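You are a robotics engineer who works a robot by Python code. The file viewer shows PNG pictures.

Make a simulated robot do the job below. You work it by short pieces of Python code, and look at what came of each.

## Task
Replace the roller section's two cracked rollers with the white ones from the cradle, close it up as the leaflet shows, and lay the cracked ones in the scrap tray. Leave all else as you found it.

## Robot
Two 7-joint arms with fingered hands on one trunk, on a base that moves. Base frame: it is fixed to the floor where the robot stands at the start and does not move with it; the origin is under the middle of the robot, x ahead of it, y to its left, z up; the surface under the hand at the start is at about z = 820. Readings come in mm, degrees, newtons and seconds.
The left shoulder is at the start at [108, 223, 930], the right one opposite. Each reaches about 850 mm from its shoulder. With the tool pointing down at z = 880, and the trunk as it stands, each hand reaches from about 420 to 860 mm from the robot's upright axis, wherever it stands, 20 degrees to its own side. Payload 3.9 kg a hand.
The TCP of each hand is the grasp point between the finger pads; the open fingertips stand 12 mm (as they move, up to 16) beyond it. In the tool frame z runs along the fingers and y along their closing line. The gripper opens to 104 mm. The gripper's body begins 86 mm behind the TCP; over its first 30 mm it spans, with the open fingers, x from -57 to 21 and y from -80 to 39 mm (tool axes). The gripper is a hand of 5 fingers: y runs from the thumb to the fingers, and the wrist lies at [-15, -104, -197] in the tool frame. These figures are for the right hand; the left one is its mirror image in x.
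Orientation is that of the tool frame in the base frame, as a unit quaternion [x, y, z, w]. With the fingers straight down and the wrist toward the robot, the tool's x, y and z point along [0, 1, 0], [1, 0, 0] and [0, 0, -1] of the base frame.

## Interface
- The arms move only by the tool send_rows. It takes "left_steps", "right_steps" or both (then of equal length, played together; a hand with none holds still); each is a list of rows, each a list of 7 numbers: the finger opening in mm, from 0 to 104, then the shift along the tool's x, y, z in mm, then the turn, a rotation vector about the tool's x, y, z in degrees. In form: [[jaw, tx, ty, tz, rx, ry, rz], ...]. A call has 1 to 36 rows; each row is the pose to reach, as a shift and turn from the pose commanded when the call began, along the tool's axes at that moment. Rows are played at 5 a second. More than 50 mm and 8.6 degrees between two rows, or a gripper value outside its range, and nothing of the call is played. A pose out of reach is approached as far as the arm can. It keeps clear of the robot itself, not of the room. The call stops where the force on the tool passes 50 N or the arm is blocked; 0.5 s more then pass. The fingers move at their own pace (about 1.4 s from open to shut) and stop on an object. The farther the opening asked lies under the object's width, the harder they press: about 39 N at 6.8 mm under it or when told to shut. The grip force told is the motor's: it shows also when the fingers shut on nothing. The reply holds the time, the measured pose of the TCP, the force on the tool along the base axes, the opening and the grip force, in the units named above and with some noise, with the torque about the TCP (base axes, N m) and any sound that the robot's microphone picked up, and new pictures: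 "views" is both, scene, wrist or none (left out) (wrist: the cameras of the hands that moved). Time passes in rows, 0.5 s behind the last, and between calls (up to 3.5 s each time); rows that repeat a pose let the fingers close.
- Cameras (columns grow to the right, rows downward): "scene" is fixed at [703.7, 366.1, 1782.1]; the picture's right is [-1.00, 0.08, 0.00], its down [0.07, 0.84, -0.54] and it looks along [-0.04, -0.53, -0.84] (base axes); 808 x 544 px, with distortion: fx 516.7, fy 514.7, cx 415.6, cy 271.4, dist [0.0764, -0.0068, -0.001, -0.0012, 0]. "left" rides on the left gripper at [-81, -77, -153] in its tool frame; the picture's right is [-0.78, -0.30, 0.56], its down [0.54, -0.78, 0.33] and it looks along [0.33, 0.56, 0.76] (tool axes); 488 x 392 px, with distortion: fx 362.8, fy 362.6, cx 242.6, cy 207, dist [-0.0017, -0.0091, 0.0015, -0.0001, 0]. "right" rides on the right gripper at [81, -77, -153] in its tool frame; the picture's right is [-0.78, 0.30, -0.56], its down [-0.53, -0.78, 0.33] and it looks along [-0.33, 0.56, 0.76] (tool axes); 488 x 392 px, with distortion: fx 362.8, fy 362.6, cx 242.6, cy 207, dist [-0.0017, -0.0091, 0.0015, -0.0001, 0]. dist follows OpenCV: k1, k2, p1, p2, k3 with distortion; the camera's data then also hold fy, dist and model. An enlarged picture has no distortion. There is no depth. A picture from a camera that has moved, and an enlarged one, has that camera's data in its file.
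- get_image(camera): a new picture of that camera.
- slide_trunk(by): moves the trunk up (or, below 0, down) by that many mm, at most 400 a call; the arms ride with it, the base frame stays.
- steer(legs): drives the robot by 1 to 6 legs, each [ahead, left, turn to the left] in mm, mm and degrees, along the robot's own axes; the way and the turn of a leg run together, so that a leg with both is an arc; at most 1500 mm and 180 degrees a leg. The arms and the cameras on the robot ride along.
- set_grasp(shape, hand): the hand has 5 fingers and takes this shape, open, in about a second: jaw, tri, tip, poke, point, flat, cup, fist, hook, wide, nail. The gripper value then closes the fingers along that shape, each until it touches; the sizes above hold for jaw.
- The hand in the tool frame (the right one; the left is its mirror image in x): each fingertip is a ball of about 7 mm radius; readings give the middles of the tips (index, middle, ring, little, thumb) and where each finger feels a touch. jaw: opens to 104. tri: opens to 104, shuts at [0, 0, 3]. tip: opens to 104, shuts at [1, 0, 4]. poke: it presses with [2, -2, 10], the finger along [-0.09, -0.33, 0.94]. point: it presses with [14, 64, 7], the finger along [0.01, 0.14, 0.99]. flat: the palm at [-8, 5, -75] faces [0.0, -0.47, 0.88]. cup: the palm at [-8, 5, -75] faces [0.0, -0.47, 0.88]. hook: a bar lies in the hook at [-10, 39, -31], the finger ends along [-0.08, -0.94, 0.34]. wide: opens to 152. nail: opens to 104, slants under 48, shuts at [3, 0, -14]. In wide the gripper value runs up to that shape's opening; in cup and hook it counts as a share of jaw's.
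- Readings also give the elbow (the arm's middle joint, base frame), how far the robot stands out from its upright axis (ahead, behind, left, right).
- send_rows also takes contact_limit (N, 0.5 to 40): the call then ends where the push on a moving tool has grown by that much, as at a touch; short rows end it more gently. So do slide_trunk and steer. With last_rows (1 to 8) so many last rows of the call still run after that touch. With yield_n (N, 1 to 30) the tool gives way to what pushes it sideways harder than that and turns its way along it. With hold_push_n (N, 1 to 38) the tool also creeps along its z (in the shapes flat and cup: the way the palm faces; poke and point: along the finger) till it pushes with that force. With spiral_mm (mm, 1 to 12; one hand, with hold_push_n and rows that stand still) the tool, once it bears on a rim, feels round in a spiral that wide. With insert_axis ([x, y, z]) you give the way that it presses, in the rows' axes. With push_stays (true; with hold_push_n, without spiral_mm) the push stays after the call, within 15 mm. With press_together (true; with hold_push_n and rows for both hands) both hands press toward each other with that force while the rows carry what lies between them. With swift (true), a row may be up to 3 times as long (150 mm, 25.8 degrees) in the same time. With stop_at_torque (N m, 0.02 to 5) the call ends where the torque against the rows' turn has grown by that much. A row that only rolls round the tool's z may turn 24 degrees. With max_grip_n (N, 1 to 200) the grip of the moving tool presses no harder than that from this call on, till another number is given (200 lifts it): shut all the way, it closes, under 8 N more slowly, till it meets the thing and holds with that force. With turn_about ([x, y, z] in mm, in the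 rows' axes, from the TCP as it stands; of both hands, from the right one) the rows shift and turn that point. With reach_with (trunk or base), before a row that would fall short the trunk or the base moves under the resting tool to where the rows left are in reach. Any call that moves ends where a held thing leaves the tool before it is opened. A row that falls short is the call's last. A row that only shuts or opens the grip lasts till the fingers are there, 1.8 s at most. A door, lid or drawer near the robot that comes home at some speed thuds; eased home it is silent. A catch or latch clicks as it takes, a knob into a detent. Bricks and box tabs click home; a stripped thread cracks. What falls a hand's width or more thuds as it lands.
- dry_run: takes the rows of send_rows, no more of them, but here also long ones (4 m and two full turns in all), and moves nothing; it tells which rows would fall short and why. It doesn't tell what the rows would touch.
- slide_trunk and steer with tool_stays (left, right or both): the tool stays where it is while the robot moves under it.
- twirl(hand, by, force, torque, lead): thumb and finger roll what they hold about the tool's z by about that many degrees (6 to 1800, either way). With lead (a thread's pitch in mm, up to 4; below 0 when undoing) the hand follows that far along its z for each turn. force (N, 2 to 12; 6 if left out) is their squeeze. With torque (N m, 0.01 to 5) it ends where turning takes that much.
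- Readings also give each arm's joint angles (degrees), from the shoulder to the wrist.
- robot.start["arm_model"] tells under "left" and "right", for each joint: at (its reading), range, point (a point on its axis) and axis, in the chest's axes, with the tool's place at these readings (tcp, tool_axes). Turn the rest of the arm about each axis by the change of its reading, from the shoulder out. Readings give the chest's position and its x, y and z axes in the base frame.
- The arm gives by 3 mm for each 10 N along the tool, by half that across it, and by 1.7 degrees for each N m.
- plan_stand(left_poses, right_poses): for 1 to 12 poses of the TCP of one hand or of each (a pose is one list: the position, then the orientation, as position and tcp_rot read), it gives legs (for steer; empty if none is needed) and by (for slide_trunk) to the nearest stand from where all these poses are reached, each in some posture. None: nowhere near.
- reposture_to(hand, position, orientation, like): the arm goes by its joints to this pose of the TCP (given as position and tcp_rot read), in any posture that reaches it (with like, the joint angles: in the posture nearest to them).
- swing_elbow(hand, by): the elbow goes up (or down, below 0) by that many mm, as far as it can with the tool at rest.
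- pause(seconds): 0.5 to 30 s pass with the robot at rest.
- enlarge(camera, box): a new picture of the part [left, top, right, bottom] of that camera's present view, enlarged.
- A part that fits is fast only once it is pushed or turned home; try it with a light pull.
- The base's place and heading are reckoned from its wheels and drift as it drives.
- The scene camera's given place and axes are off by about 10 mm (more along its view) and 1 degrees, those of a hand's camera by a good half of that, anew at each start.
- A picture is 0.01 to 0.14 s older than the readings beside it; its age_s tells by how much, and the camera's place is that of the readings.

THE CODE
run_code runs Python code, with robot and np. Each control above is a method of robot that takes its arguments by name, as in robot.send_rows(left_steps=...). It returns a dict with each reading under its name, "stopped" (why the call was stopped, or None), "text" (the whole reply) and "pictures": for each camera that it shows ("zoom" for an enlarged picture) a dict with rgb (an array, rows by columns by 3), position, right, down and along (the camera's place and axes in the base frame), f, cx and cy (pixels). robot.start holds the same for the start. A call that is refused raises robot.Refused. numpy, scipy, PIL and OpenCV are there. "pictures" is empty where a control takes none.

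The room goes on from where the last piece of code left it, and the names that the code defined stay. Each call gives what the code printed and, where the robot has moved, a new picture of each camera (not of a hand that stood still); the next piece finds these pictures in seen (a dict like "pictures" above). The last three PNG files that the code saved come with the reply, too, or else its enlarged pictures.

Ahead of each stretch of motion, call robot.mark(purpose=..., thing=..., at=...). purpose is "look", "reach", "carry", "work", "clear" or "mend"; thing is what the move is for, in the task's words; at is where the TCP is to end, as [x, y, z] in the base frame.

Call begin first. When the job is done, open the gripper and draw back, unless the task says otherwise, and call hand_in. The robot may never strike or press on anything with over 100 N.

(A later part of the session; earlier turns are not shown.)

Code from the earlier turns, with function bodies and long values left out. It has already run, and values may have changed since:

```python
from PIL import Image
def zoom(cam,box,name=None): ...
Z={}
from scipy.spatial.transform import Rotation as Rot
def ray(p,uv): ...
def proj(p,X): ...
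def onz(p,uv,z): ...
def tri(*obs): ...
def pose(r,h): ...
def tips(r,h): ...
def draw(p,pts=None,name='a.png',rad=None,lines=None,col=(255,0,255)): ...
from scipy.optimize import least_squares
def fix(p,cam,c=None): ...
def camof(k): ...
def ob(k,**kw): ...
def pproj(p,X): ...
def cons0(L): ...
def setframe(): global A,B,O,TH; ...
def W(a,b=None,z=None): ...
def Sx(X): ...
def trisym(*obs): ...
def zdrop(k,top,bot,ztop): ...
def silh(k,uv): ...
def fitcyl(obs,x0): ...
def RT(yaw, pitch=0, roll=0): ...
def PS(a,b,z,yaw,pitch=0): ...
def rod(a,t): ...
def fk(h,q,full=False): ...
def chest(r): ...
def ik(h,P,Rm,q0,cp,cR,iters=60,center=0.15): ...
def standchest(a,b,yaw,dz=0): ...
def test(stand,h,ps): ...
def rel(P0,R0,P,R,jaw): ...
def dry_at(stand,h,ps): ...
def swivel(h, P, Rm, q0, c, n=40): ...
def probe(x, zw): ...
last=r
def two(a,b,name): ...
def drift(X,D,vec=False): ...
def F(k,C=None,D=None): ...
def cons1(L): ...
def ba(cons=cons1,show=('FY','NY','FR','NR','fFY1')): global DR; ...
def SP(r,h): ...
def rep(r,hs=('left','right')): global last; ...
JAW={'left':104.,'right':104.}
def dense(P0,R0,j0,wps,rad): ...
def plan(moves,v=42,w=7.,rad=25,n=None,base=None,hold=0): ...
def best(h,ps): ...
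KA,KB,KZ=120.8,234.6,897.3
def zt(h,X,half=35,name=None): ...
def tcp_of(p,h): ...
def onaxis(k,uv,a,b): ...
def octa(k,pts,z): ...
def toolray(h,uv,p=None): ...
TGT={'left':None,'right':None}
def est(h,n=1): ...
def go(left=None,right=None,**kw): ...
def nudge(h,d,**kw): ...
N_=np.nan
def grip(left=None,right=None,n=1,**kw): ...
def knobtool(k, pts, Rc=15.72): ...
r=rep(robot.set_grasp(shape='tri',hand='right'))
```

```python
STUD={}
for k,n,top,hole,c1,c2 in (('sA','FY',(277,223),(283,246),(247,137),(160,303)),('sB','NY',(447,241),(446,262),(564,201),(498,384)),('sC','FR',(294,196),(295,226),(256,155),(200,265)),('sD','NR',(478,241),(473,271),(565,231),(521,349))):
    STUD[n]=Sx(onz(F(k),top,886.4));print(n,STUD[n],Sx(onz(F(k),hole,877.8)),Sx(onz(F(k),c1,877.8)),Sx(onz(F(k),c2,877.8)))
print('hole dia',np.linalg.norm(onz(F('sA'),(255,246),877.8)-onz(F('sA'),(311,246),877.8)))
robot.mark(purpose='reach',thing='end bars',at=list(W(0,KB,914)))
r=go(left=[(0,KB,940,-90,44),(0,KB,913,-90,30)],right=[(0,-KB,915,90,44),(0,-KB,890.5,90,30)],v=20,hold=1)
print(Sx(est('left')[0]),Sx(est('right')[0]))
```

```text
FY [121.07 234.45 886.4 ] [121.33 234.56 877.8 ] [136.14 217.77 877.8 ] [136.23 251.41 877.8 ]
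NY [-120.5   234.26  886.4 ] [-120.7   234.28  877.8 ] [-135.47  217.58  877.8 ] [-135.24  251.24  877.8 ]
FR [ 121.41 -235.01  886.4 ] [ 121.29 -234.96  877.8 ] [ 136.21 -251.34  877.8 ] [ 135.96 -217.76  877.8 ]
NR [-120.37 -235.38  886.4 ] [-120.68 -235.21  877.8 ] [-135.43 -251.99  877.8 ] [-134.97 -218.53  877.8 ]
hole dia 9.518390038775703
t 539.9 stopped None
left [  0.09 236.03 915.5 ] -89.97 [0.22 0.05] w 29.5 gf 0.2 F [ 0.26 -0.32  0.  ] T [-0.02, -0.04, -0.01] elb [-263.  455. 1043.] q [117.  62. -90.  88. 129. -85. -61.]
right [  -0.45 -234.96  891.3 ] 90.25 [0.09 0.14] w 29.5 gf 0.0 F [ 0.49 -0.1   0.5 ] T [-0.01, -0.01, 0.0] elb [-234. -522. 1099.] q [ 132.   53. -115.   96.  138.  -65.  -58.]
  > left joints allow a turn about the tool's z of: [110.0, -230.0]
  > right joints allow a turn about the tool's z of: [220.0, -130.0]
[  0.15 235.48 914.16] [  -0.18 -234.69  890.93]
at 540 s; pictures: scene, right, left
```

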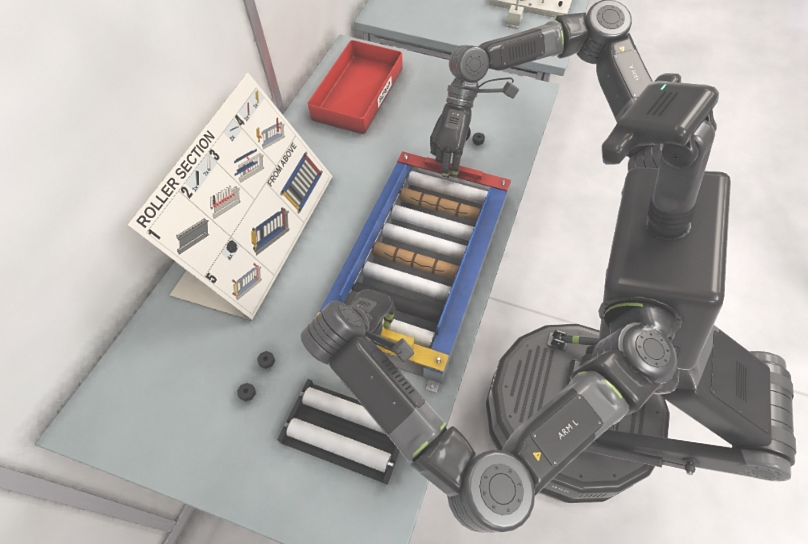

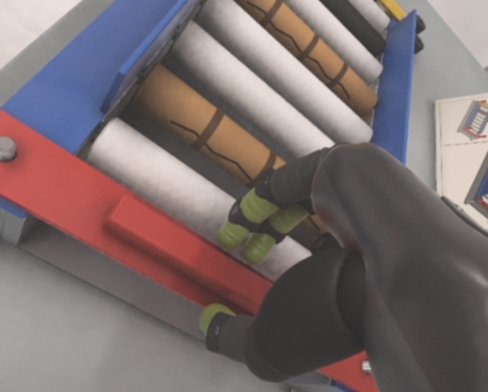

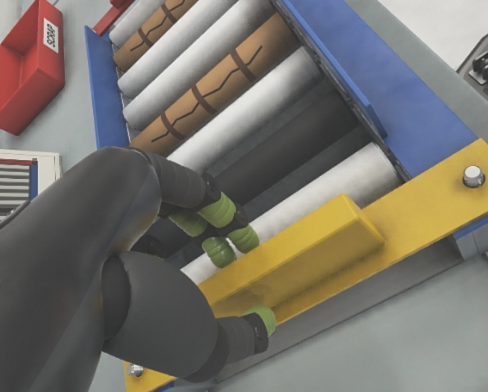

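```python
robot.mark(purpose='reach',thing='end bars',at=list(W(0,KB,914)))
r=grip(0,0,max_grip_n=18)
print(r['left_fingertips'],r['right_fingertips'])
def snap(tag):
    for h in ('left','right','scene'): Z[h[0]+'_'+tag]=robot.get_image(camera=h)['pictures'][h]
snap('bar0')
Z['l_b0n']=zoom('left',[408,125,488,205]);Z['l_b0f']=zoom('left',[105,328,185,392])
Z['r_b0n']=zoom('right',[0,105,80,190]);Z['r_b0f']=zoom('right',[320,328,400,392])
robot.mark(purpose='carry',thing='end bars',at=list(W(0,KB,935)))
r=go(left=[(N_,N_,934,None,0)],right=[(N_,N_,911,None,0)],v=5,contact_limit=15)
Z['l_b1n']=zoom('left',[408,125,488,205]);Z['l_b1f']=zoom('left',[105,328,185,392])
Z['r_b1n']=zoom('right',[0,105,80,190]);Z['r_b1f']=zoom('right',[320,328,400,392])
def grid(keys,name,nc=2):
    ims=[Z[k]['rgb'] for k in keys];Image.fromarray(np.vstack([np.hstack(ims[i:i+nc]) for i in range(0,len(ims),nc)])).save(name)
grid(['l_b0n','l_b0f','l_b1n','l_b1f'],'a.png');grid(['r_b0n','r_b0f','r_b1n','r_b1f'],'b.png')
```

```text
t 541.7 stopped None
left [  0.   236.21 915.1 ] -89.97 [0.11 0.03] w 12.6 gf 18.5 F [-0.61  0.6   0.1 ] T [-0.05, 0.02, -0.02] elb [-263.  455. 1043.] q [117.  62. -90.  88. 129. -85. -61.]
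right [  -0.21 -234.3   891.4 ] 90.14 [0.09 0.14] w 11.3 gf 18.1 F [0.84 1.28 0.4 ] T [0.02, -0.02, -0.05] elb [-234. -522. 1099.] q [ 132.   53. -115.   97.  138.  -65.  -58.]
  > left_mean force: [-0.4, -0.19, 0.08]
  > left_touch: [[-8.3, 7.9, 4.5], [8.7, 8.3, 4.4], -, -, [0.1, -8.4, 2.2]]
  > right_mean force: [0.24, 0.87, 0.21]
  > right_touch: [[10.1, 8.1, 3.4], [-9.3, 7.9, 4.9], -, -, [0.4, -7.9, 3.4]]
  > left joints allow a turn about the tool's z of: [110.0, -230.0]
  > right joints allow a turn about the tool's z of: [220.0, -130.0]
[[-8.8, 11.7, 4.3], [9.3, 12.8, 3.8], [24.3, -7.0, -61.9], [35.9, -7.3, -67.6], [0.5, -13.1, 1.4]] [[9.8, 12.3, 3.8], [-8.9, 12.9, 4.1], [-24.7, -7.7, -61.7], [-36.3, -8.3, -66.8], [0.4, -12.8, 3.0]]
t 543.4 stopped None
left [  0.6  234.94 935.1 ] -89.97 [0.11 0.03] w 12.0 gf 18.0 F [-0.04  0.09 -2.2 ] T [0.02, 0.0, -0.03] elb [-256.  449. 1054.] q [122.  60. -92.  87. 131. -86. -60.]
right [  -0.67 -236.84  910.4 ] 90.03 [-0.03  0.11] w 10.7 gf 18.0 F [-0.01 -0.22 -1.2 ] T [0.0, -0.01, 0.01] elb [-235. -519. 1107.] q [ 136.   52. -115.   96.  140.  -67.  -57.]
  > left_touch: [[-8.9, 8.2, 4.3], [8.9, 8.0, 4.0], -, -, [-0.6, -7.5, 1.5]]
  > right_touch: [[9.2, 7.2, 3.7], [-9.0, 8.5, 3.4], -, -, [0.2, -8.0, 3.7]]
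  > left joints allow a turn about the tool's z of: [110.0, -230.0]
  > right joints allow a turn about the tool's z of: [220.0, -130.0]
at 543 s; pictures: scene, right, left, a.png, b.png
```

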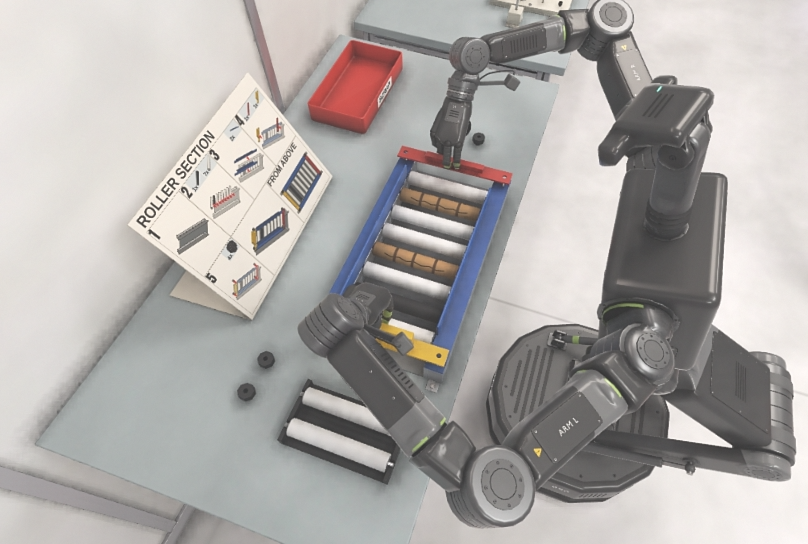

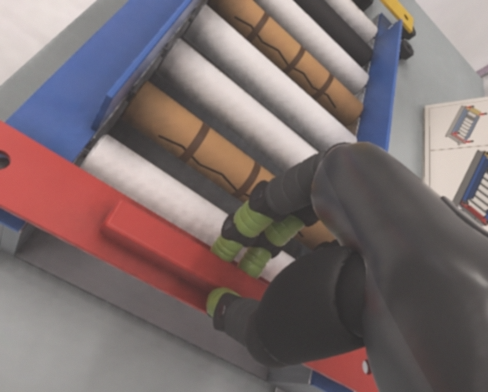

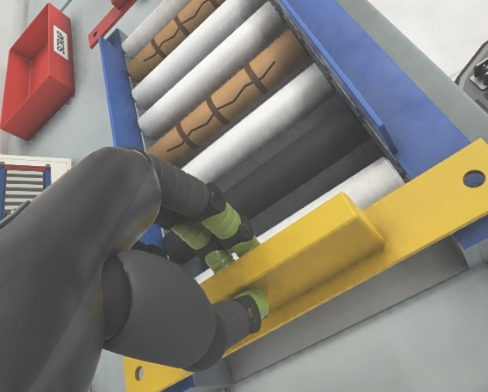

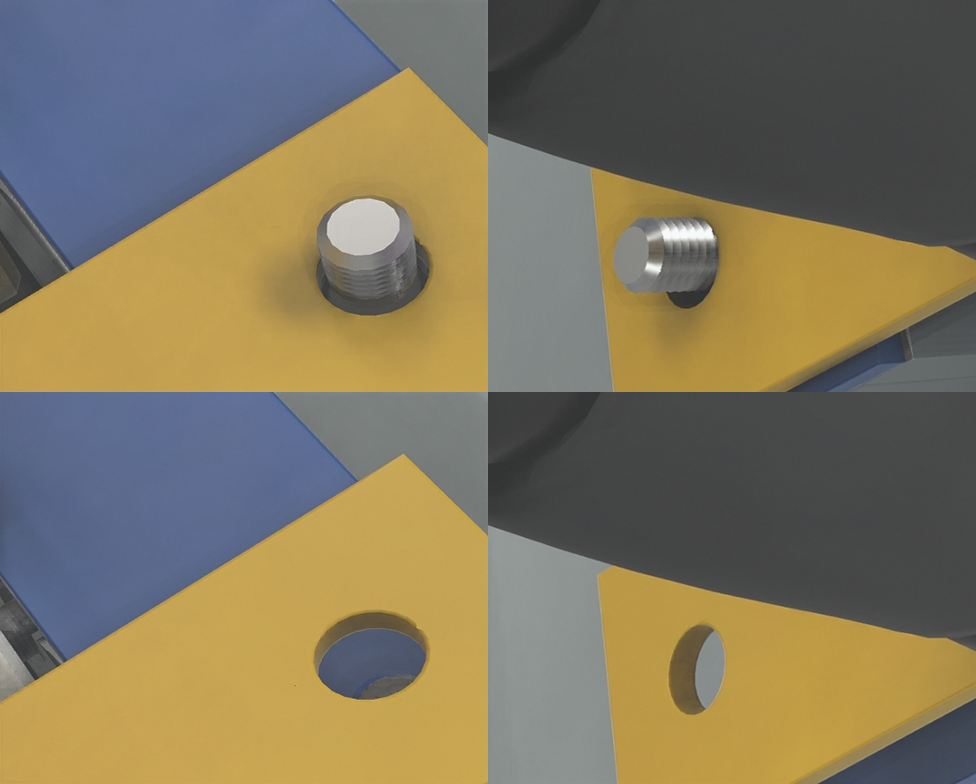

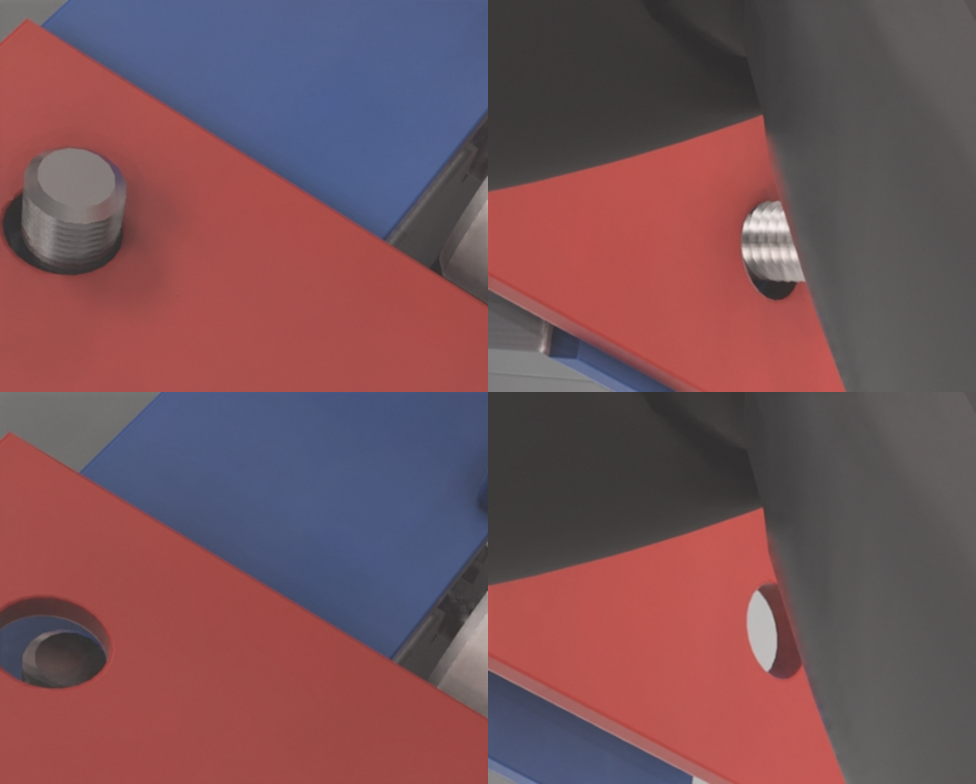

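```python
robot.mark(purpose='carry',thing='end bars',at=list(W(145,430,859)))
r=go(left=[(0,240,960,-88,0),(145,430,950,0,0),(145,430,864,0,0)],right=[(0,-240,925,90,0),(0,-320,920,90,0),(0,-320,840,90,0)],rad=35)
r=nudge('left',(0,0,-11),n=7,contact_limit=4)
r=nudge('right',(0,0,-11),n=7,contact_limit=3.5)
PARK={'yellow':est('left'),'red':est('right')};print({k:Sx(v[0]) for k,v in PARK.items()})
```

```text
t 547.3 stopped None
left [146.66 432.03 864.3 ] 0.05 [-0.06 -0.1 ] w 12.0 gf 18.0 F [ 0.18 -0.14 -1.8 ] T [-0.01, 0.03, 0.0] elb [-266.  459. 1049.] q [ 121.   62. -106.   69.   94.  -56.    7.]
right [   0.32 -321.36  840.1 ] 90.03 [-0.04 -0.36] w 11.4 gf 17.9 F [ 0.36  0.17 -0.6 ] T [-0.05, -0.01, -0.01] elb [-267. -553. 1067.] q [ 129.   62. -117.   93.  136.  -69.  -70.]
  > left_touch: [[-8.6, 7.4, 3.6], [8.6, 8.1, 4.5], -, -, [0.5, -8.3, 1.5]]
  > right_touch: [[9.3, 8.3, 4.4], [-9.3, 7.2, 2.6], -, -, [0.9, -8.0, 3.2]]
  > left joints allow a turn about the tool's z of: [50.0, -120.0]
  > right joints allow a turn about the tool's z of: [220.0, -120.0]
t 548.9 stopped stopped in row 5 (left hand): the force on the tool changed by as much as was asked; the commanded pose now lies on the row's line, as far along as the tool got
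left [145.98 429.49 861.2 ] 0.05 [-0.1   0.06] w 12.1 gf 17.9 F [ 0.52  1.02 -0.2 ] T [0.01, 0.01, -0.04] elb [-262.  461. 1048.] q [ 121.   62. -106.   70.   93.  -55.    8.]
  > left_touch: [[-8.9, 7.8, 3.6], [9.1, 8.7, 4.0], -, -, [-0.7, -8.5, 2.2]]
  > right_touch: [[8.7, 8.7, 4.4], [-9.1, 7.2, 2.5], -, -, [0.5, -7.1, 3.1]]
  > left joints allow a turn about the tool's z of: [50.0, -110.0]
  > stopped in row 5 (left hand): the force on the tool changed by as much as was asked; the commanded pose now lies on the row's line, as far along as the tool got
t 550.4 stopped stopped in row 5 (right hand): the force on the tool changed by as much as was asked; the commanded pose now lies on the row's line, as far along as the tool got
right [   0.52 -320.83  836.8 ] 90.03 [-0.04 -0.36] w 11.6 gf 18.1 F [-0.22  0.23  0.8 ] T [0.03, -0.04, -0.01] elb [-263. -549. 1064.] q [ 128.   62. -117.   93.  135.  -69.  -70.]
  > left_touch: [[-7.7, 6.3, 4.0], [8.9, 8.2, 3.1], -, -, [0.1, -7.9, 2.1]]
  > right_touch: [[9.3, 6.8, 4.7], [-8.9, 7.8, 2.9], -, -, [0.6, -8.5, 1.5]]
  > right joints allow a turn about the tool's z of: [220.0, -120.0]
  > stopped in row 5 (right hand): the force on the tool changed by as much as was asked; the commanded pose now lies on the row's line, as far along as the tool got
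{'yellow': array([145.56, 429.24, 860.28]), 'red': array([   0.26, -320.06,  836.5 ])}
at 550 s; pictures: scene, right, left
```

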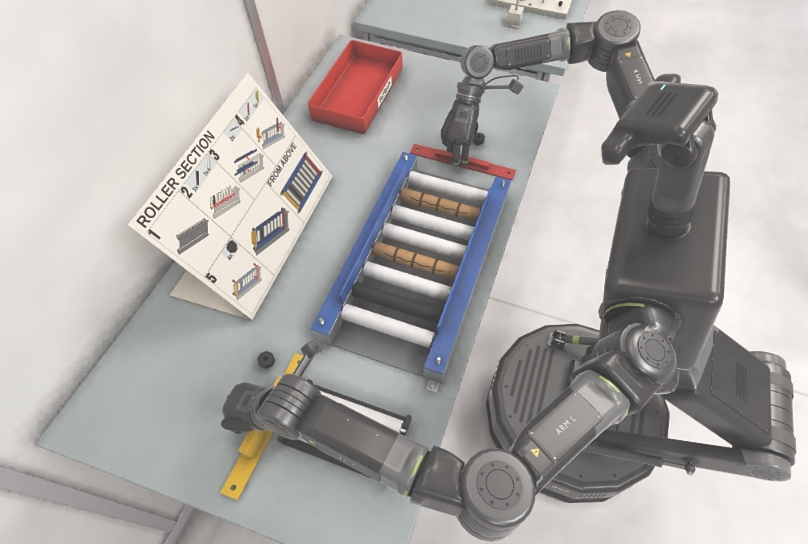

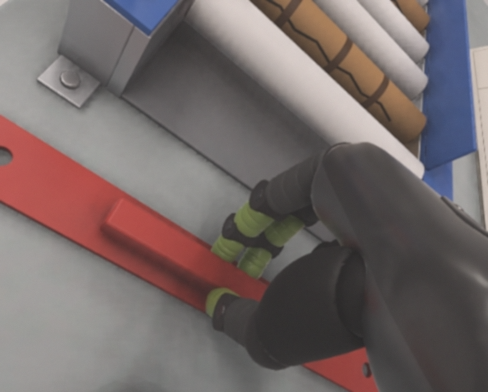

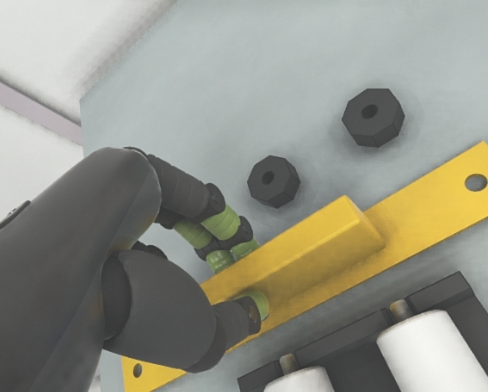

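```python
Z['sA2']=zoom('scene',[297,290,367,337]);Z['sB2']=zoom('scene',[405,328,475,375]);Z['sC2']=zoom('scene',[380,138,450,185]);Z['sD2']=zoom('scene',[462,160,532,207])
grid(['sC2','sD2','sA2','sB2'],'a.png')
print(Sx(onz(F('sC'),(297,313),909.6)),Sx(onz(F('sD'),(327,321),909.6)))
print(trisym(('sC',(297,313),1,-1),('sD',(327,321),-1,-1),('l_fy',(426,83),1,1),('r_mid',(200,340),-1,-1)))
```

```text
[ 101.2  -183.69  909.6 ] [-100.39 -183.98  909.6 ]
(array([101.82, 184.33, 909.16]), [0.4, 1.5, 0.8, 1.4])
at 550 s; pictures: a.png
```

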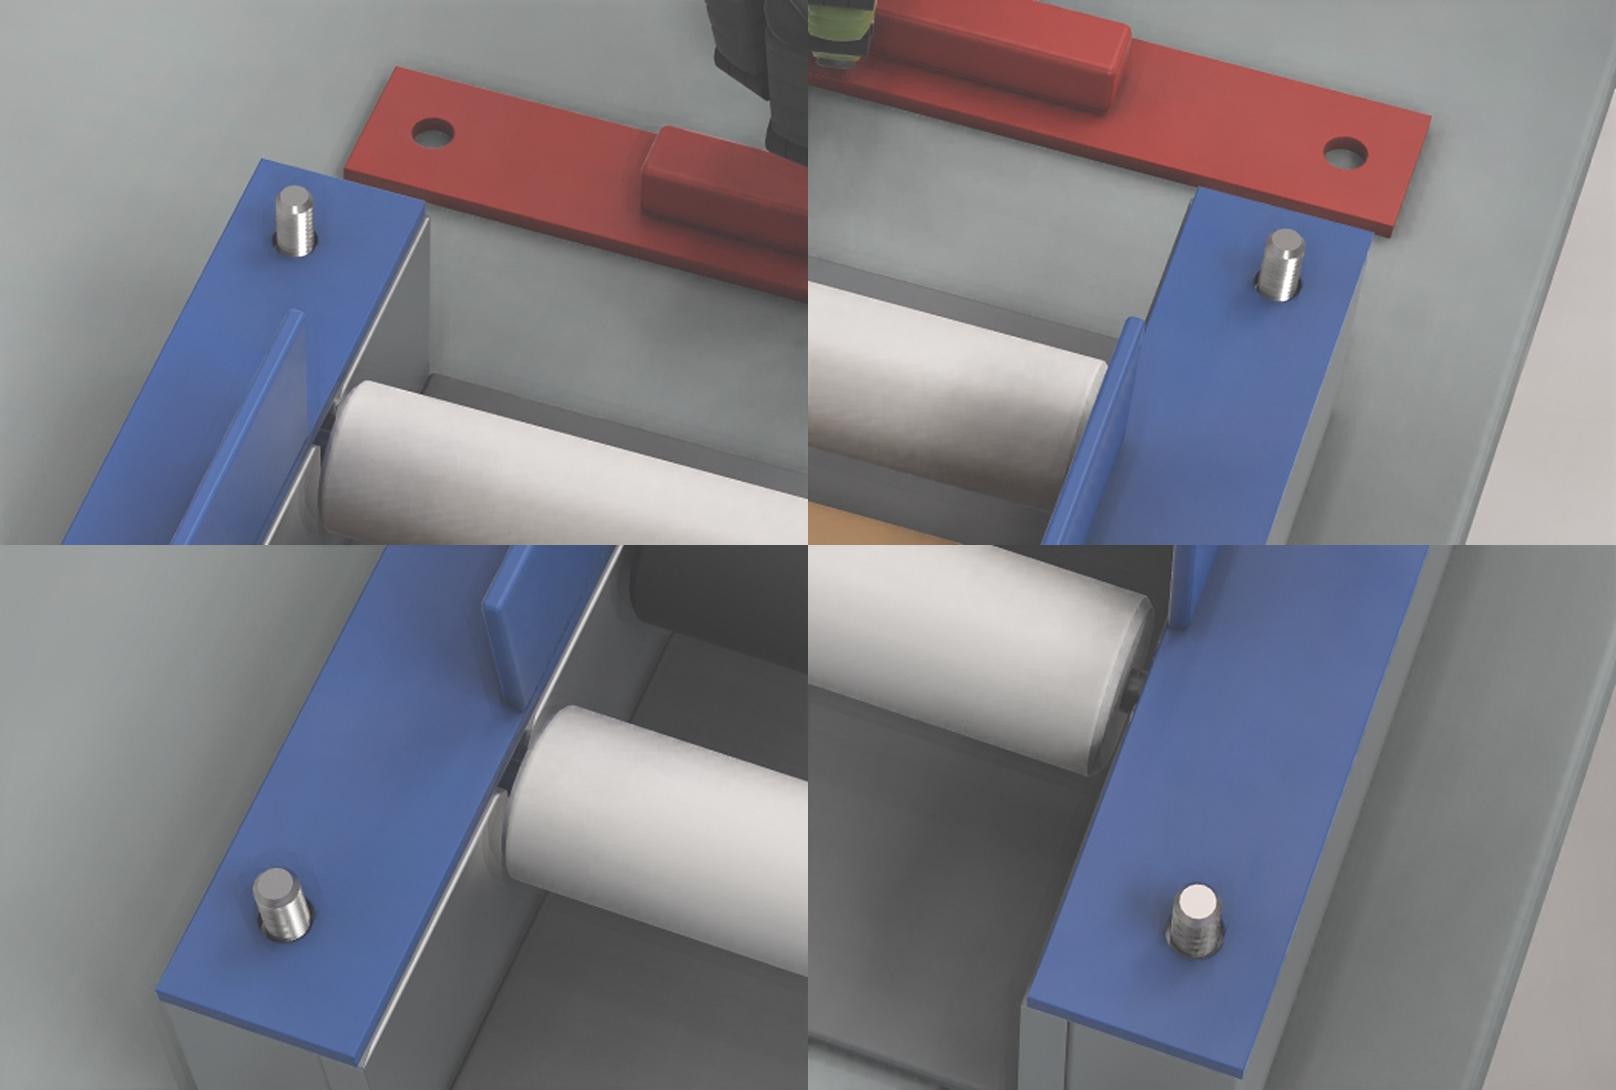

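```python
for k,n,hole,c1,c2 in (('sC2','FR',(295,241),(261,158),(425,202)),('sD2','NR',(471,286),(563,233),(390,187)),('sA2','FY',(286,372),(157,445),(357,511)),('sB2','NY',(388,389),(436,523),(221,453))):
    h=onaxis(k,hole,*STUD[n][:2]);print(n,h,Sx(onz(F(k),c1,874)),Sx(onz(F(k),c2,874)))
print(Sx(onz(F('sA2'),(493,58),909.6)),Sx(onz(F('sA2'),(515,165),874)),Sx(onz(F('sB2'),(371,84),874)))
LA=100.9;HL,HR=112,-128
robot.mark(purpose='clear',thing='end bars',at=list(W(145,430,860)))
grip(30,30)
robot.mark(purpose='reach',thing='far blue strip',at=list(W(LA,HL,900)))
r=go(left=[(N_,N_,950,0,30),(LA,HL,955,0,26),(LA,HL,925,0,24)],right=[(N_,N_,945,88,30),(LA,HR,955,0,26),(LA,HR,925,0,24)],rad=40)
```

```text
FR [ 121.38 -235.02  873.33] [ 136.33 -254.43  874.  ] [  99.37 -254.33  874.  ]
NR [-120.9  -235.43  873.16] [-134.89 -254.88  874.  ] [ -98.56 -254.88  874.  ]
FY [121.33 234.67 874.14] [135.96 254.57 874.  ] [ 98.94 254.12 874.  ]
NY [-120.88  234.17  872.72] [-135.61  253.83  874.  ] [-99.05 254.43 874.  ]
[101.28 183.28 909.6 ] [101.21 184.6  874.  ] [-100.91  183.93  874.  ]
t 552.0 stopped None
left [145.98 429.72 861.  ] 0.05 [-0.06 -0.1 ] w 31.0 gf 0.0 F [ 0.24  0.89 -0.4 ] T [0.0, -0.01, 0.01] elb [-262.  461. 1048.] q [ 121.   62. -106.   70.   93.  -55.    8.]
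right [   0.61 -320.79  836.6 ] 90.03 [-0.04 -0.36] w 31.2 gf 0.0 F [0.11 0.71 0.5 ] T [0.01, -0.02, -0.01] elb [-263. -549. 1064.] q [ 128.   62. -117.   93.  135.  -69.  -70.]
  > left_mean force: [-0.06, 0.04, -0.4]
  > right_mean force: [0.0, 0.13, 0.3]
  > left joints allow a turn about the tool's z of: [50.0, -110.0]
  > right joints allow a turn about the tool's z of: [220.0, -120.0]
t 555.9 stopped None
left [101.33 111.82 924.  ] 0.05 [-0.1   0.06] w 24.4 gf 0.0 F [0.14 0.18 0.5 ] T [0.02, 0.04, 0.05] elb [-187.  367. 1119.] q [ 131.   39. -105.   99.   79.  -70.   63.]
right [  99.45 -128.8   926.9 ] 0.05 [ 0.04 -0.16] w 23.8 gf 0.0 F [-0.04  0.31  0.2 ] T [-0.01, 0.01, 0.01] elb [-184. -383. 1197.] q [ 144.   23. -124.   96.   90.  -58.   72.]
  > left joints allow a turn about the tool's z of: [130.0, -120.0]
  > right joints allow a turn about the tool's z of: [110.0, -130.0]
at 556 s; pictures: scene, right, left
```

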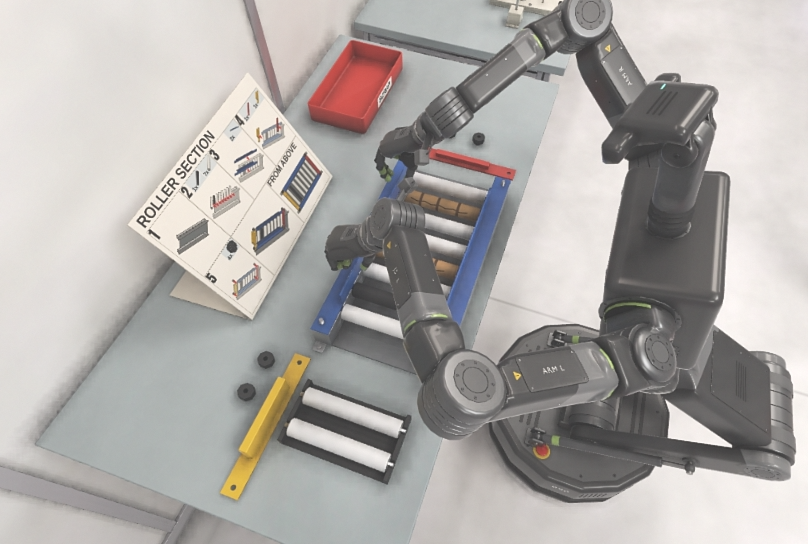

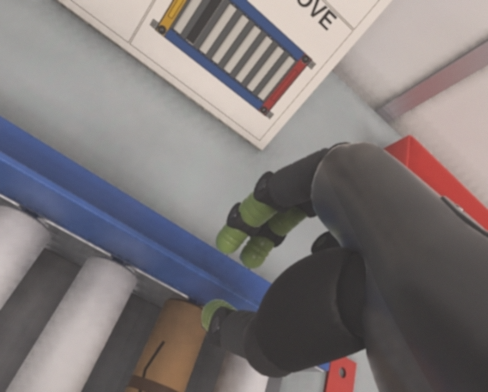

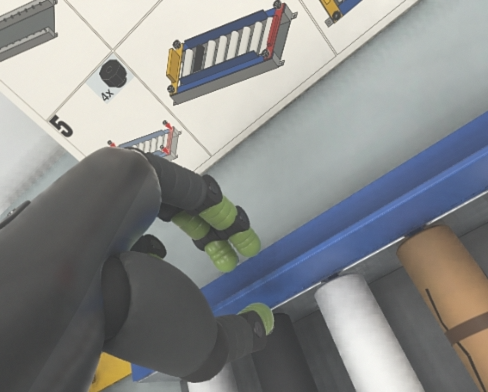

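```python
LA=101.1
robot.mark(purpose='reach',thing='far blue strip',at=list(W(LA,HL,901)))
r=go(left=[(LA,HL,901,0,16)],right=[(LA,HR,901,0,16)],v=12,hold=1)
r=grip(0,0,max_grip_n=20)
print(r['left_fingertips'],r['right_fingertips'])
G={'far0':(est('left'),est('right'))};print([Sx(g[0]) for g in G['far0']])
snap('fs0');Z['s_fs0y']=zoom('scene',[297,290,367,337]);Z['s_fs0r']=zoom('scene',[370,135,440,182])
robot.mark(purpose='carry',thing='far blue strip',at=list(W(LA,HL,925)))
r=go(left=[(N_,N_,925,None,0)],right=[(N_,N_,925,None,0)],v=5,contact_limit=15)
G['far1']=(est('left'),est('right'));print([Sx(g[0]) for g in G['far1']])
snap('fs1');Z['s_fs1y']=zoom('scene',[297,290,367,337]);Z['s_fs1r']=zoom('scene',[370,135,440,182])
grid(['s_fs0y','s_fs0r','s_fs1y','s_fs1r'],'a.png');grid(['l_fs0','r_fs0','l_fs1','r_fs1'],'b.png')
```

```text
t 557.5 stopped None
left [100.79 111.57 900.6 ] 0.05 [-0.06 -0.1 ] w 13.9 gf 0.0 F [ 0.45 -0.01 -0.4 ] T [-0.02, 0.03, -0.01] elb [-184.  373. 1110.] q [ 128.   40. -106.  101.   76.  -68.   65.]
right [ 100.74 -128.97  900.8 ] 0.05 [ 0.04 -0.16] w 14.3 gf 0.1 F [ 0.26 -0.32 -0.5 ] T [0.0, -0.01, 0.02] elb [-174. -382. 1186.] q [ 142.   23. -125.   97.   86.  -56.   76.]
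  > left joints allow a turn about the tool's z of: [140.0, -130.0]
  > right joints allow a turn about the tool's z of: [120.0, -140.0]
t 558.8 stopped None
left [101.94 112.66 900.7 ] 0.21 [0. 0.] w 0.5 gf 20.2 F [ 2.63  1.68 -0.3 ] T [-0.03, -0.02, 0.03] elb [-184.  373. 1110.] q [ 128.   40. -106.  101.   76.  -68.   65.]
right [ 101.6  -130.33  900.6 ] -0.21 [ 0.1  -0.06] w 0.1 gf 19.6 F [ 1.73 -0.62  0.7 ] T [-0.02, -0.04, -0.02] elb [-174. -382. 1186.] q [ 142.   23. -125.   98.   86.  -56.   76.]
  > left_mean force: [1.23, -0.31, 0.01]
  > left_touch: [[-9.8, 0.6, 4.2], [5.9, 2.0, 2.6], -, -, [-0.4, -2.6, 1.7]]
  > right_mean force: [0.41, -0.42, 0.41]
  > right_touch: [[9.2, 1.2, 4.0], [-5.9, 1.3, 3.1], -, -, [0.0, -3.7, 1.6]]
  > left joints allow a turn about the tool's z of: [140.0, -130.0]
  > right joints allow a turn about the tool's z of: [120.0, -140.0]
[[-9.9, 6.1, 3.9], [5.7, 5.8, 3.5], [24.8, -7.2, -58.2], [35.8, -7.2, -64.2], [-1.2, -7.0, 2.8]] [[8.8, 5.1, 3.6], [-5.6, 6.3, 2.6], [-23.9, -7.2, -59.3], [-35.8, -8.0, -65.1], [0.0, -8.0, 2.0]]
[array([101.33, 112.58, 900.27]), array([ 101.72, -128.9 ,  900.33])]
t 560.7 stopped None
left [102.04 113.15 924.7 ] 0.05 [-0.1   0.06] w 0.5 gf 20.2 F [-0.34  2.6  -1.4 ] T [-0.01, -0.01, 0.01] elb [-189.  370. 1120.] q [ 130.   39. -105.   99.   78.  -70.   63.]
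right [ 101.98 -129.49  925.2 ] -0.21 [-0.06 -0.1 ] w 0.1 gf 20.0 F [ 0.4  -2.02 -2.  ] T [0.01, 0.04, 0.0] elb [-180. -379. 1195.] q [ 143.   23. -123.   96.   89.  -58.   72.]
  > left_touch: [[-7.4, 2.2, 4.2], [7.8, 2.7, 2.6], -, -, [0.3, -2.1, 3.0]]
  > right_touch: [[10.9, 0.7, 4.3], [-8.1, 2.1, 2.4], -, -, [1.4, -3.4, 2.5]]
  > left joints allow a turn about the tool's z of: [130.0, -120.0]
  > right joints allow a turn about the tool's z of: [110.0, -130.0]
[array([101.23, 112.79, 924.33]), array([ 102.14, -128.75,  925.11])]
at 561 s; pictures: scene, right, left, a.png, b.png
```

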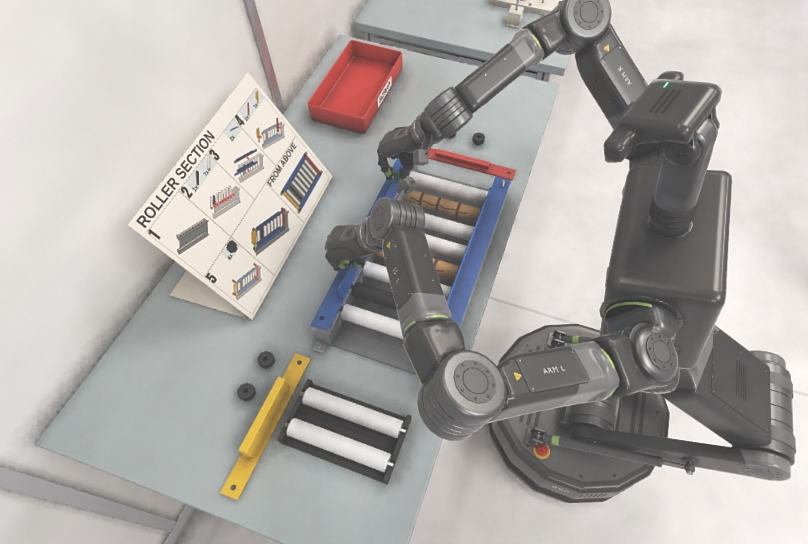

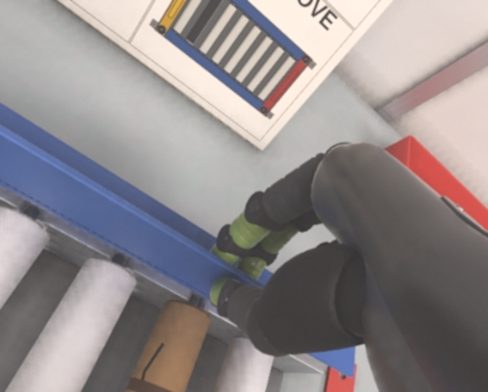

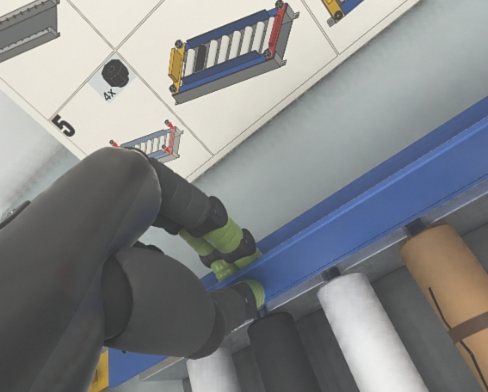

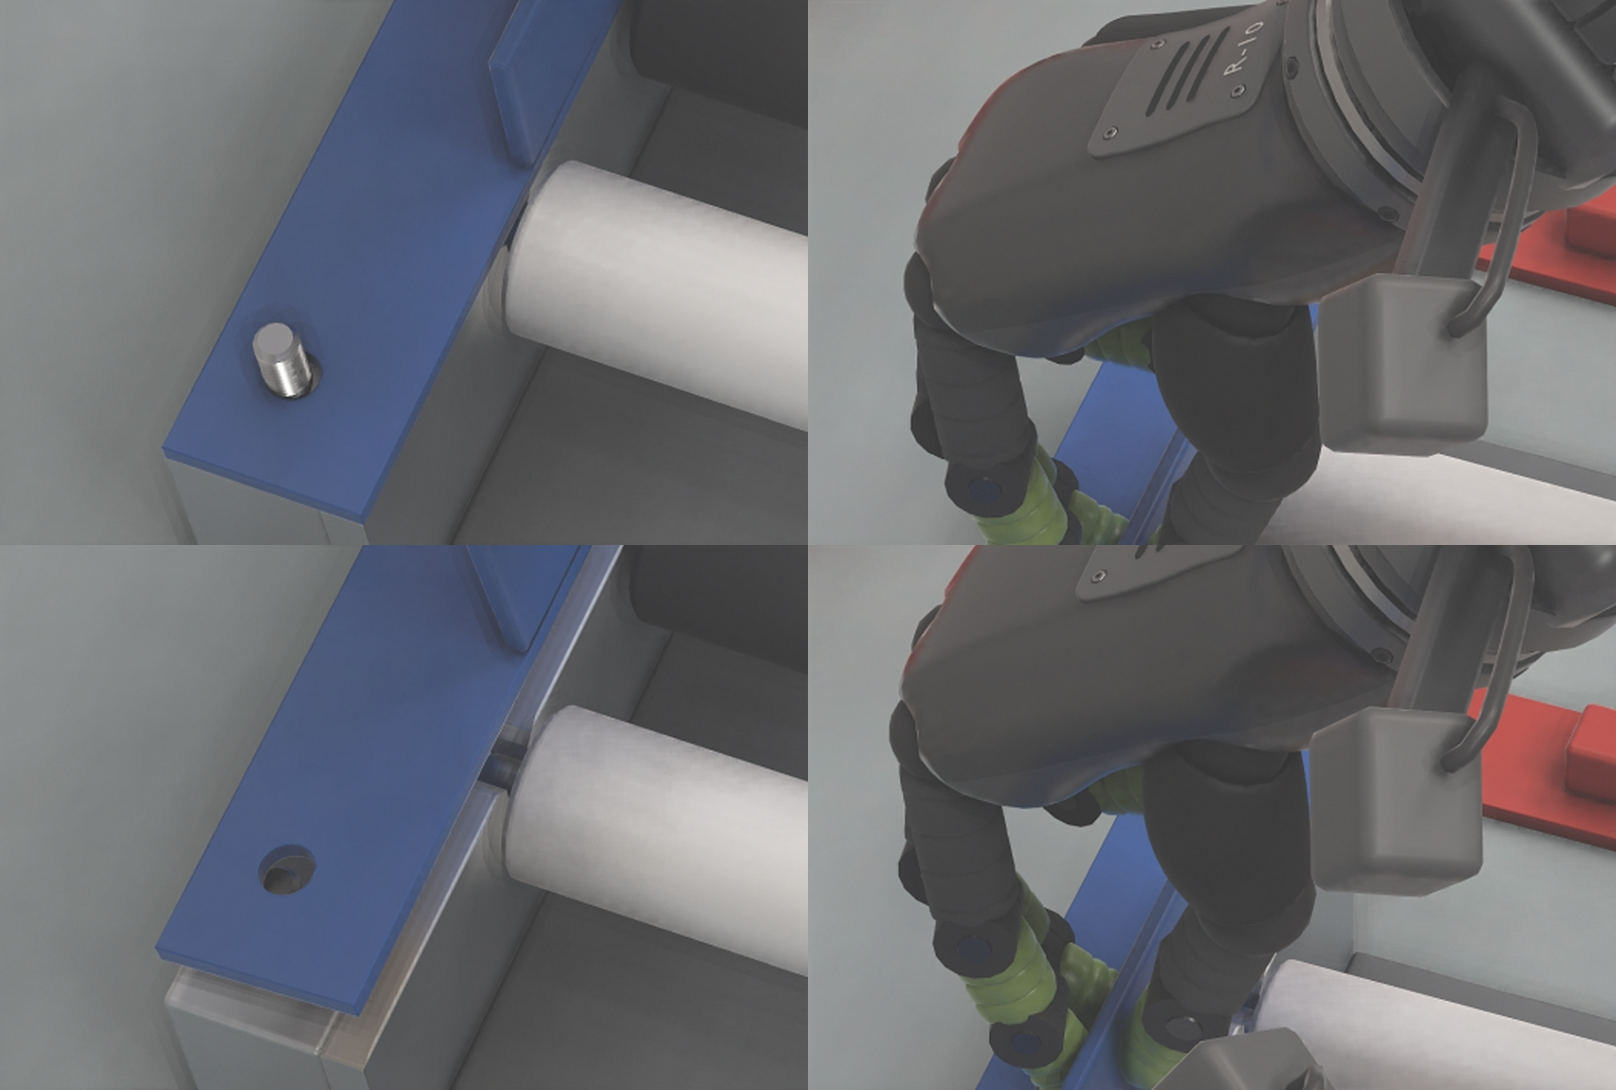

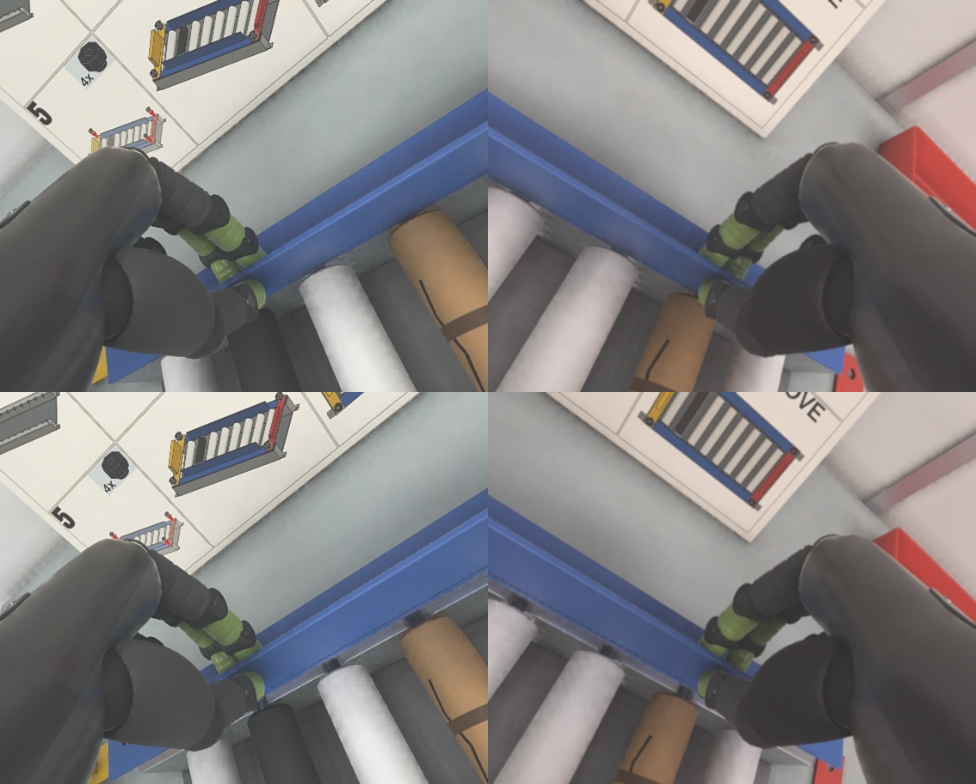

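```python
def rigid(model,x,c):
    return Rot.from_rotvec(np.radians(x[3:6])).apply(np.atleast_2d(model)-c)+c+x[:3]
def fitpts(obs,x0,c,prior=None):
    def res(x):
        r=[]
        for k,M,uv in obs:
            p=F(k);q,z=pproj(p,W(rigid(M,x,c)[0]));r+=list((q-uv)*z/p['f']/0.25)
        if prior is not None: r+=list((x-x0)/prior)
        return r
    s=least_squares(res,x0);return s.x,np.sqrt(np.diag(np.linalg.inv(s.jac.T@s.jac))),s.fun*.25
SM={'outer':(135.96,254.57,874),'inner':(98.94,254.12,874),'hole':(121.35,234.7,874),'lipb':(101.21,184.6,874)}
c=np.array([101.1,0,897.5])
print(fitpts([('s_fs1y',SM['outer'],(155,402)),('s_fs1y',SM['inner'],(358,459)),('s_fs1y',SM['hole'],(287,325)),('s_fs1y',SM['lipb'],(522,105))],np.array([0,0,24.5,0,0,0.]),c,np.array([1,1,1,.3,20,.3])))
print(fitpts([('s_fs0y',SM['outer'],(162,447)),('s_fs0y',SM['inner'],(362,514)),('s_fs0y',SM['hole'],(293,376)),('s_fs0y',SM['lipb'],(522,167))],np.array([0,0,0,0,0,0.]),c,np.array([1,1,1,.3,20,.3])))
```

```text
(array([-1.43,  0.71, 24.57, -0.03,  5.72,  0.12]), array([0.64, 0.45, 0.88, 0.27, 0.99, 0.19]), array([ 0.48, -0.04, -0.04, -0.13,  0.07, -0.21, -0.58,  0.32, -0.36,  0.18,  0.02, -0.03,  0.07,  0.1 ]))
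(array([-1.02,  0.  , -0.14, -0.02,  0.27, -0.02]), array([0.64, 0.45, 0.89, 0.27, 1.13, 0.19]), array([ 0.18,  0.15,  0.15, -0.09, -0.19, -0.15, -0.2 ,  0.06, -0.26,  0.  , -0.03, -0.02,  0.  , -0.02]))
at 561 s; pictures: none, as the robot has not moved
```

```python
def go2(wps,jaw=0,**kw):
    # both hands by the same displacement; wps: (a,db,z,pitch) for the mean of the hands
    e={h:Sx(est(h)[0]) for h in ('left','right')};m=(e['left']+e['right'])/2
    mv={}
    for h in e:
        mv[h]=[]
        for a,db,z,p in wps:
            d=np.array([0 if a is None else a-m[0],db,z-m[2]]);mv[h].append(tuple(e[h]+d)+(None if p is None else (0,p),jaw))
    return go(**mv,**kw)
def nudge2(d,n=1,hold=0,**kw):
    rows={}
    for i,h in enumerate(('left','right')):
        dd=np.array(d[i] if np.ndim(d)==2 else d,float)
        P,R=pose(last,h);t=R.inv().apply(dd[0]*A+dd[1]*B+np.array([0,0,dd[2]]))
        rr=[[float(JAW[h])]+[float(x) for x in t*(k+1)/n]+[0.,0.,0.] for k in range(n)];rows[h+'_steps']=rr+[rr[-1]]*hold
        if TGT[h] is not None: TGT[h]=TGT[h]+dd[0]*A+dd[1]*B+np.array([0,0,dd[2]])
    r=rep(robot.send_rows(**rows,**kw))
    if r['stopped']: TGT['left']=TGT['right']=None
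    return r
robot.mark(purpose='carry',thing='far blue strip',at=list(W(232,HL,851)))
r=go2([(232,0,925,6),(232,0,856,6)],rad=40,v=30)
r=nudge2((0,0,-10),n=7,contact_limit=4)
PARK['far']=(est('left'),est('right'));print([Sx(g[0]) for g in PARK['far']])
```

```text
t 562.8 stopped None
left [234.02 113.83 857.4 ] -0.14 [ 6.   -0.16] w 0.5 gf 20.5 F [-0.32  1.39 -3.3 ] T [0.04, 0.04, -0.03] elb [-135.  309. 1077.] q [ 119.   27. -110.   72.   73.  -53.   54.]
right [ 232.91 -127.75  857.3 ] -0.01 [5.96 0.42] w 0.1 gf 19.6 F [ 0.33 -1.17 -1.7 ] T [0.02, 0.01, -0.04] elb [-121. -337. 1113.] q [ 126.   15. -123.   69.   82.  -48.   64.]
  > left_touch: [[-9.4, 2.3, 4.1], [8.4, 2.1, 2.4], -, -, [-1.2, -1.3, 3.9]]
  > right_touch: [[7.9, 1.0, 3.9], [-7.8, 0.7, 2.5], -, -, [0.7, -3.3, 2.2]]
  > left joints allow a turn about the tool's z of: [70.0, -80.0]
  > right joints allow a turn about the tool's z of: [70.0, -70.0]
t 565.0 stopped stopped in row 7 (right hand): the force on the tool changed by as much as was asked; the commanded pose now lies on the row's line, as far along as the tool got
left [233.02 113.36 850.5 ] -0.14 [ 6.   -0.16] w 0.5 gf 20.2 F [-0.52  2.74 -0.2 ] T [0.0, 0.01, -0.03] elb [-137.  314. 1074.] q [ 119.   27. -110.   72.   72.  -53.   55.]
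right [ 231.28 -128.52  850.8 ] -0.01 [5.96 0.42] w 0.1 gf 19.4 F [ 0.28 -1.53 -0.7 ] T [0.01, 0.03, 0.01] elb [-119. -337. 1109.] q [ 125.   15. -123.   69.   81.  -47.   64.]
  > left_touch: [[-8.8, 1.4, 3.1], [7.5, 2.2, 3.7], -, -, [-1.0, -2.1, 3.9]]
  > right_touch: [[7.6, 1.2, 3.3], [-7.9, 1.0, 3.3], -, -, [-0.4, -2.0, 2.7]]
  > left joints allow a turn about the tool's z of: [70.0, -80.0]
  > right joints allow a turn about the tool's z of: [70.0, -70.0]
  > stopped in row 7 (right hand): the force on the tool changed by as much as was asked; the commanded pose now lies on the row's line, as far along as the tool got
[array([232.54, 113.28, 850.16]), array([ 232.36, -127.9 ,  850.21])]
at 565 s; pictures: scene, right, left
```

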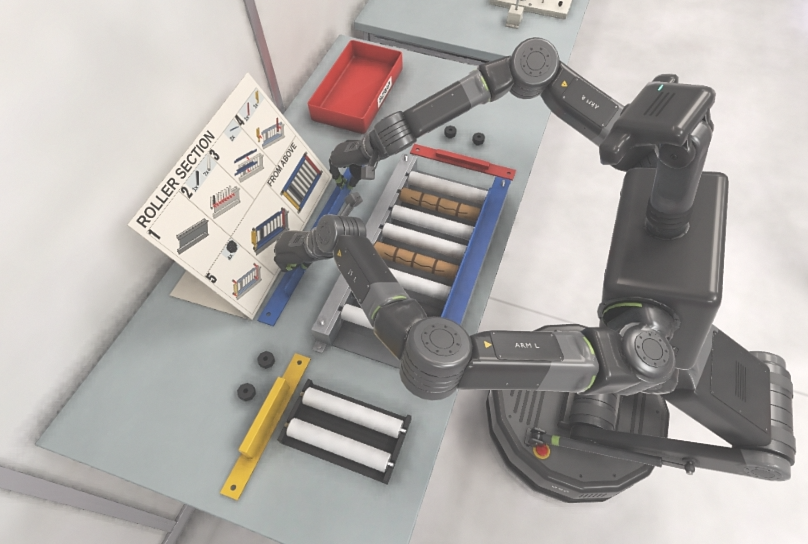

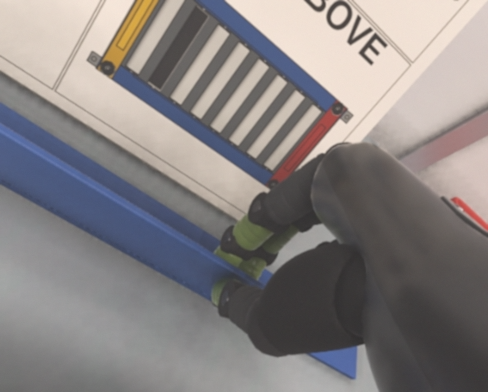

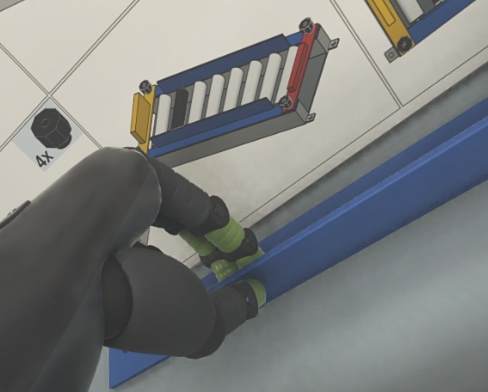

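```python
robot.mark(purpose='clear',thing='far blue strip',at=list(W(232,HL,851)))
grip(18,18)
robot.mark(purpose='reach',thing='near blue strip',at=list(W(-100.7,HL,901)))
r=go(left=[(N_,N_,945,(0,5),20),(-100.7,HL,955,0,20),(-100.7,HL,925,0,20)],right=[(N_,N_,945,(0,5),20),(-100.7,HR,955,0,20),(-100.7,HR,925,0,20)],rad=35)
print(Sx(est('left')[0]),Sx(est('right')[0]))
rows=plan({'left':[(-100.7,HL,901,0,16)],'right':[(-100.7,HR,901,0,16)]});print(robot.dry_run(**rows)['text'])
```

```text
t 566.5 stopped None
left [232.19 112.31 850.6 ] -0.14 [ 6.16 -0.12] w 18.8 gf 0.0 F [ 0.32  0.48 -1.1 ] T [0.01, 0.03, -0.02] elb [-134.  312. 1075.] q [ 118.   27. -110.   72.   72.  -53.   55.]
right [ 231.18 -127.35  849.8 ] -0.01 [6.06 0.36] w 18.0 gf 0.1 F [-0.22  0.01 -0.2 ] T [-0.01, -0.01, -0.01] elb [-119. -337. 1109.] q [ 125.   15. -123.   69.   81.  -47.   64.]
  > left_mean force: [0.36, 0.71, 0.02]
  > right_mean force: [-0.17, -0.73, 0.04]
  > left joints allow a turn about the tool's z of: [70.0, -80.0]
  > right joints allow a turn about the tool's z of: [70.0, -70.0]
t 569.5 stopped None
left [-101.15  112.99  925.  ] 0.05 [0.22 0.13] w 20.1 gf 0.1 F [ 0.63  0.07 -0.8 ] T [-0.01, 0.02, 0.01] elb [-260.  424. 1138.] q [ 144.   53. -103.  140.   84.  -82.   87.]
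right [-103.25 -129.29  925.5 ] 0.05 [0. 0.] w 19.5 gf 0.0 F [ 0.04 -0.31  0.7 ] T [0.0, -0.01, 0.01] elb [-219. -441. 1197.] q [ 148.   35. -105.  136.   86.  -78.  101.]
  > left joints allow a turn about the tool's z of: [240.0, -130.0]
  > right joints allow a turn about the tool's z of: [130.0, -250.0]
[-101.16  112.79  924.46] [-101.56 -129.01  925.04]
every row is in reach
left fingertips at the last pose, as now bent (base frame): [[599.0, -132.0, 897.0], [608.0, -116.0, 897.0], [593.0, -91.0, 956.0], [597.0, -81.0, 963.0], [572.0, -109.0, 899.0]]
right fingertips at the last pose, as now bent (base frame): [[508.0, -333.0, 897.0], [501.0, -349.0, 897.0], [472.0, -354.0, 956.0], [466.0, -363.0, 963.0], [473.0, -327.0, 898.0]]
at 569 s; pictures: scene, right, left
```

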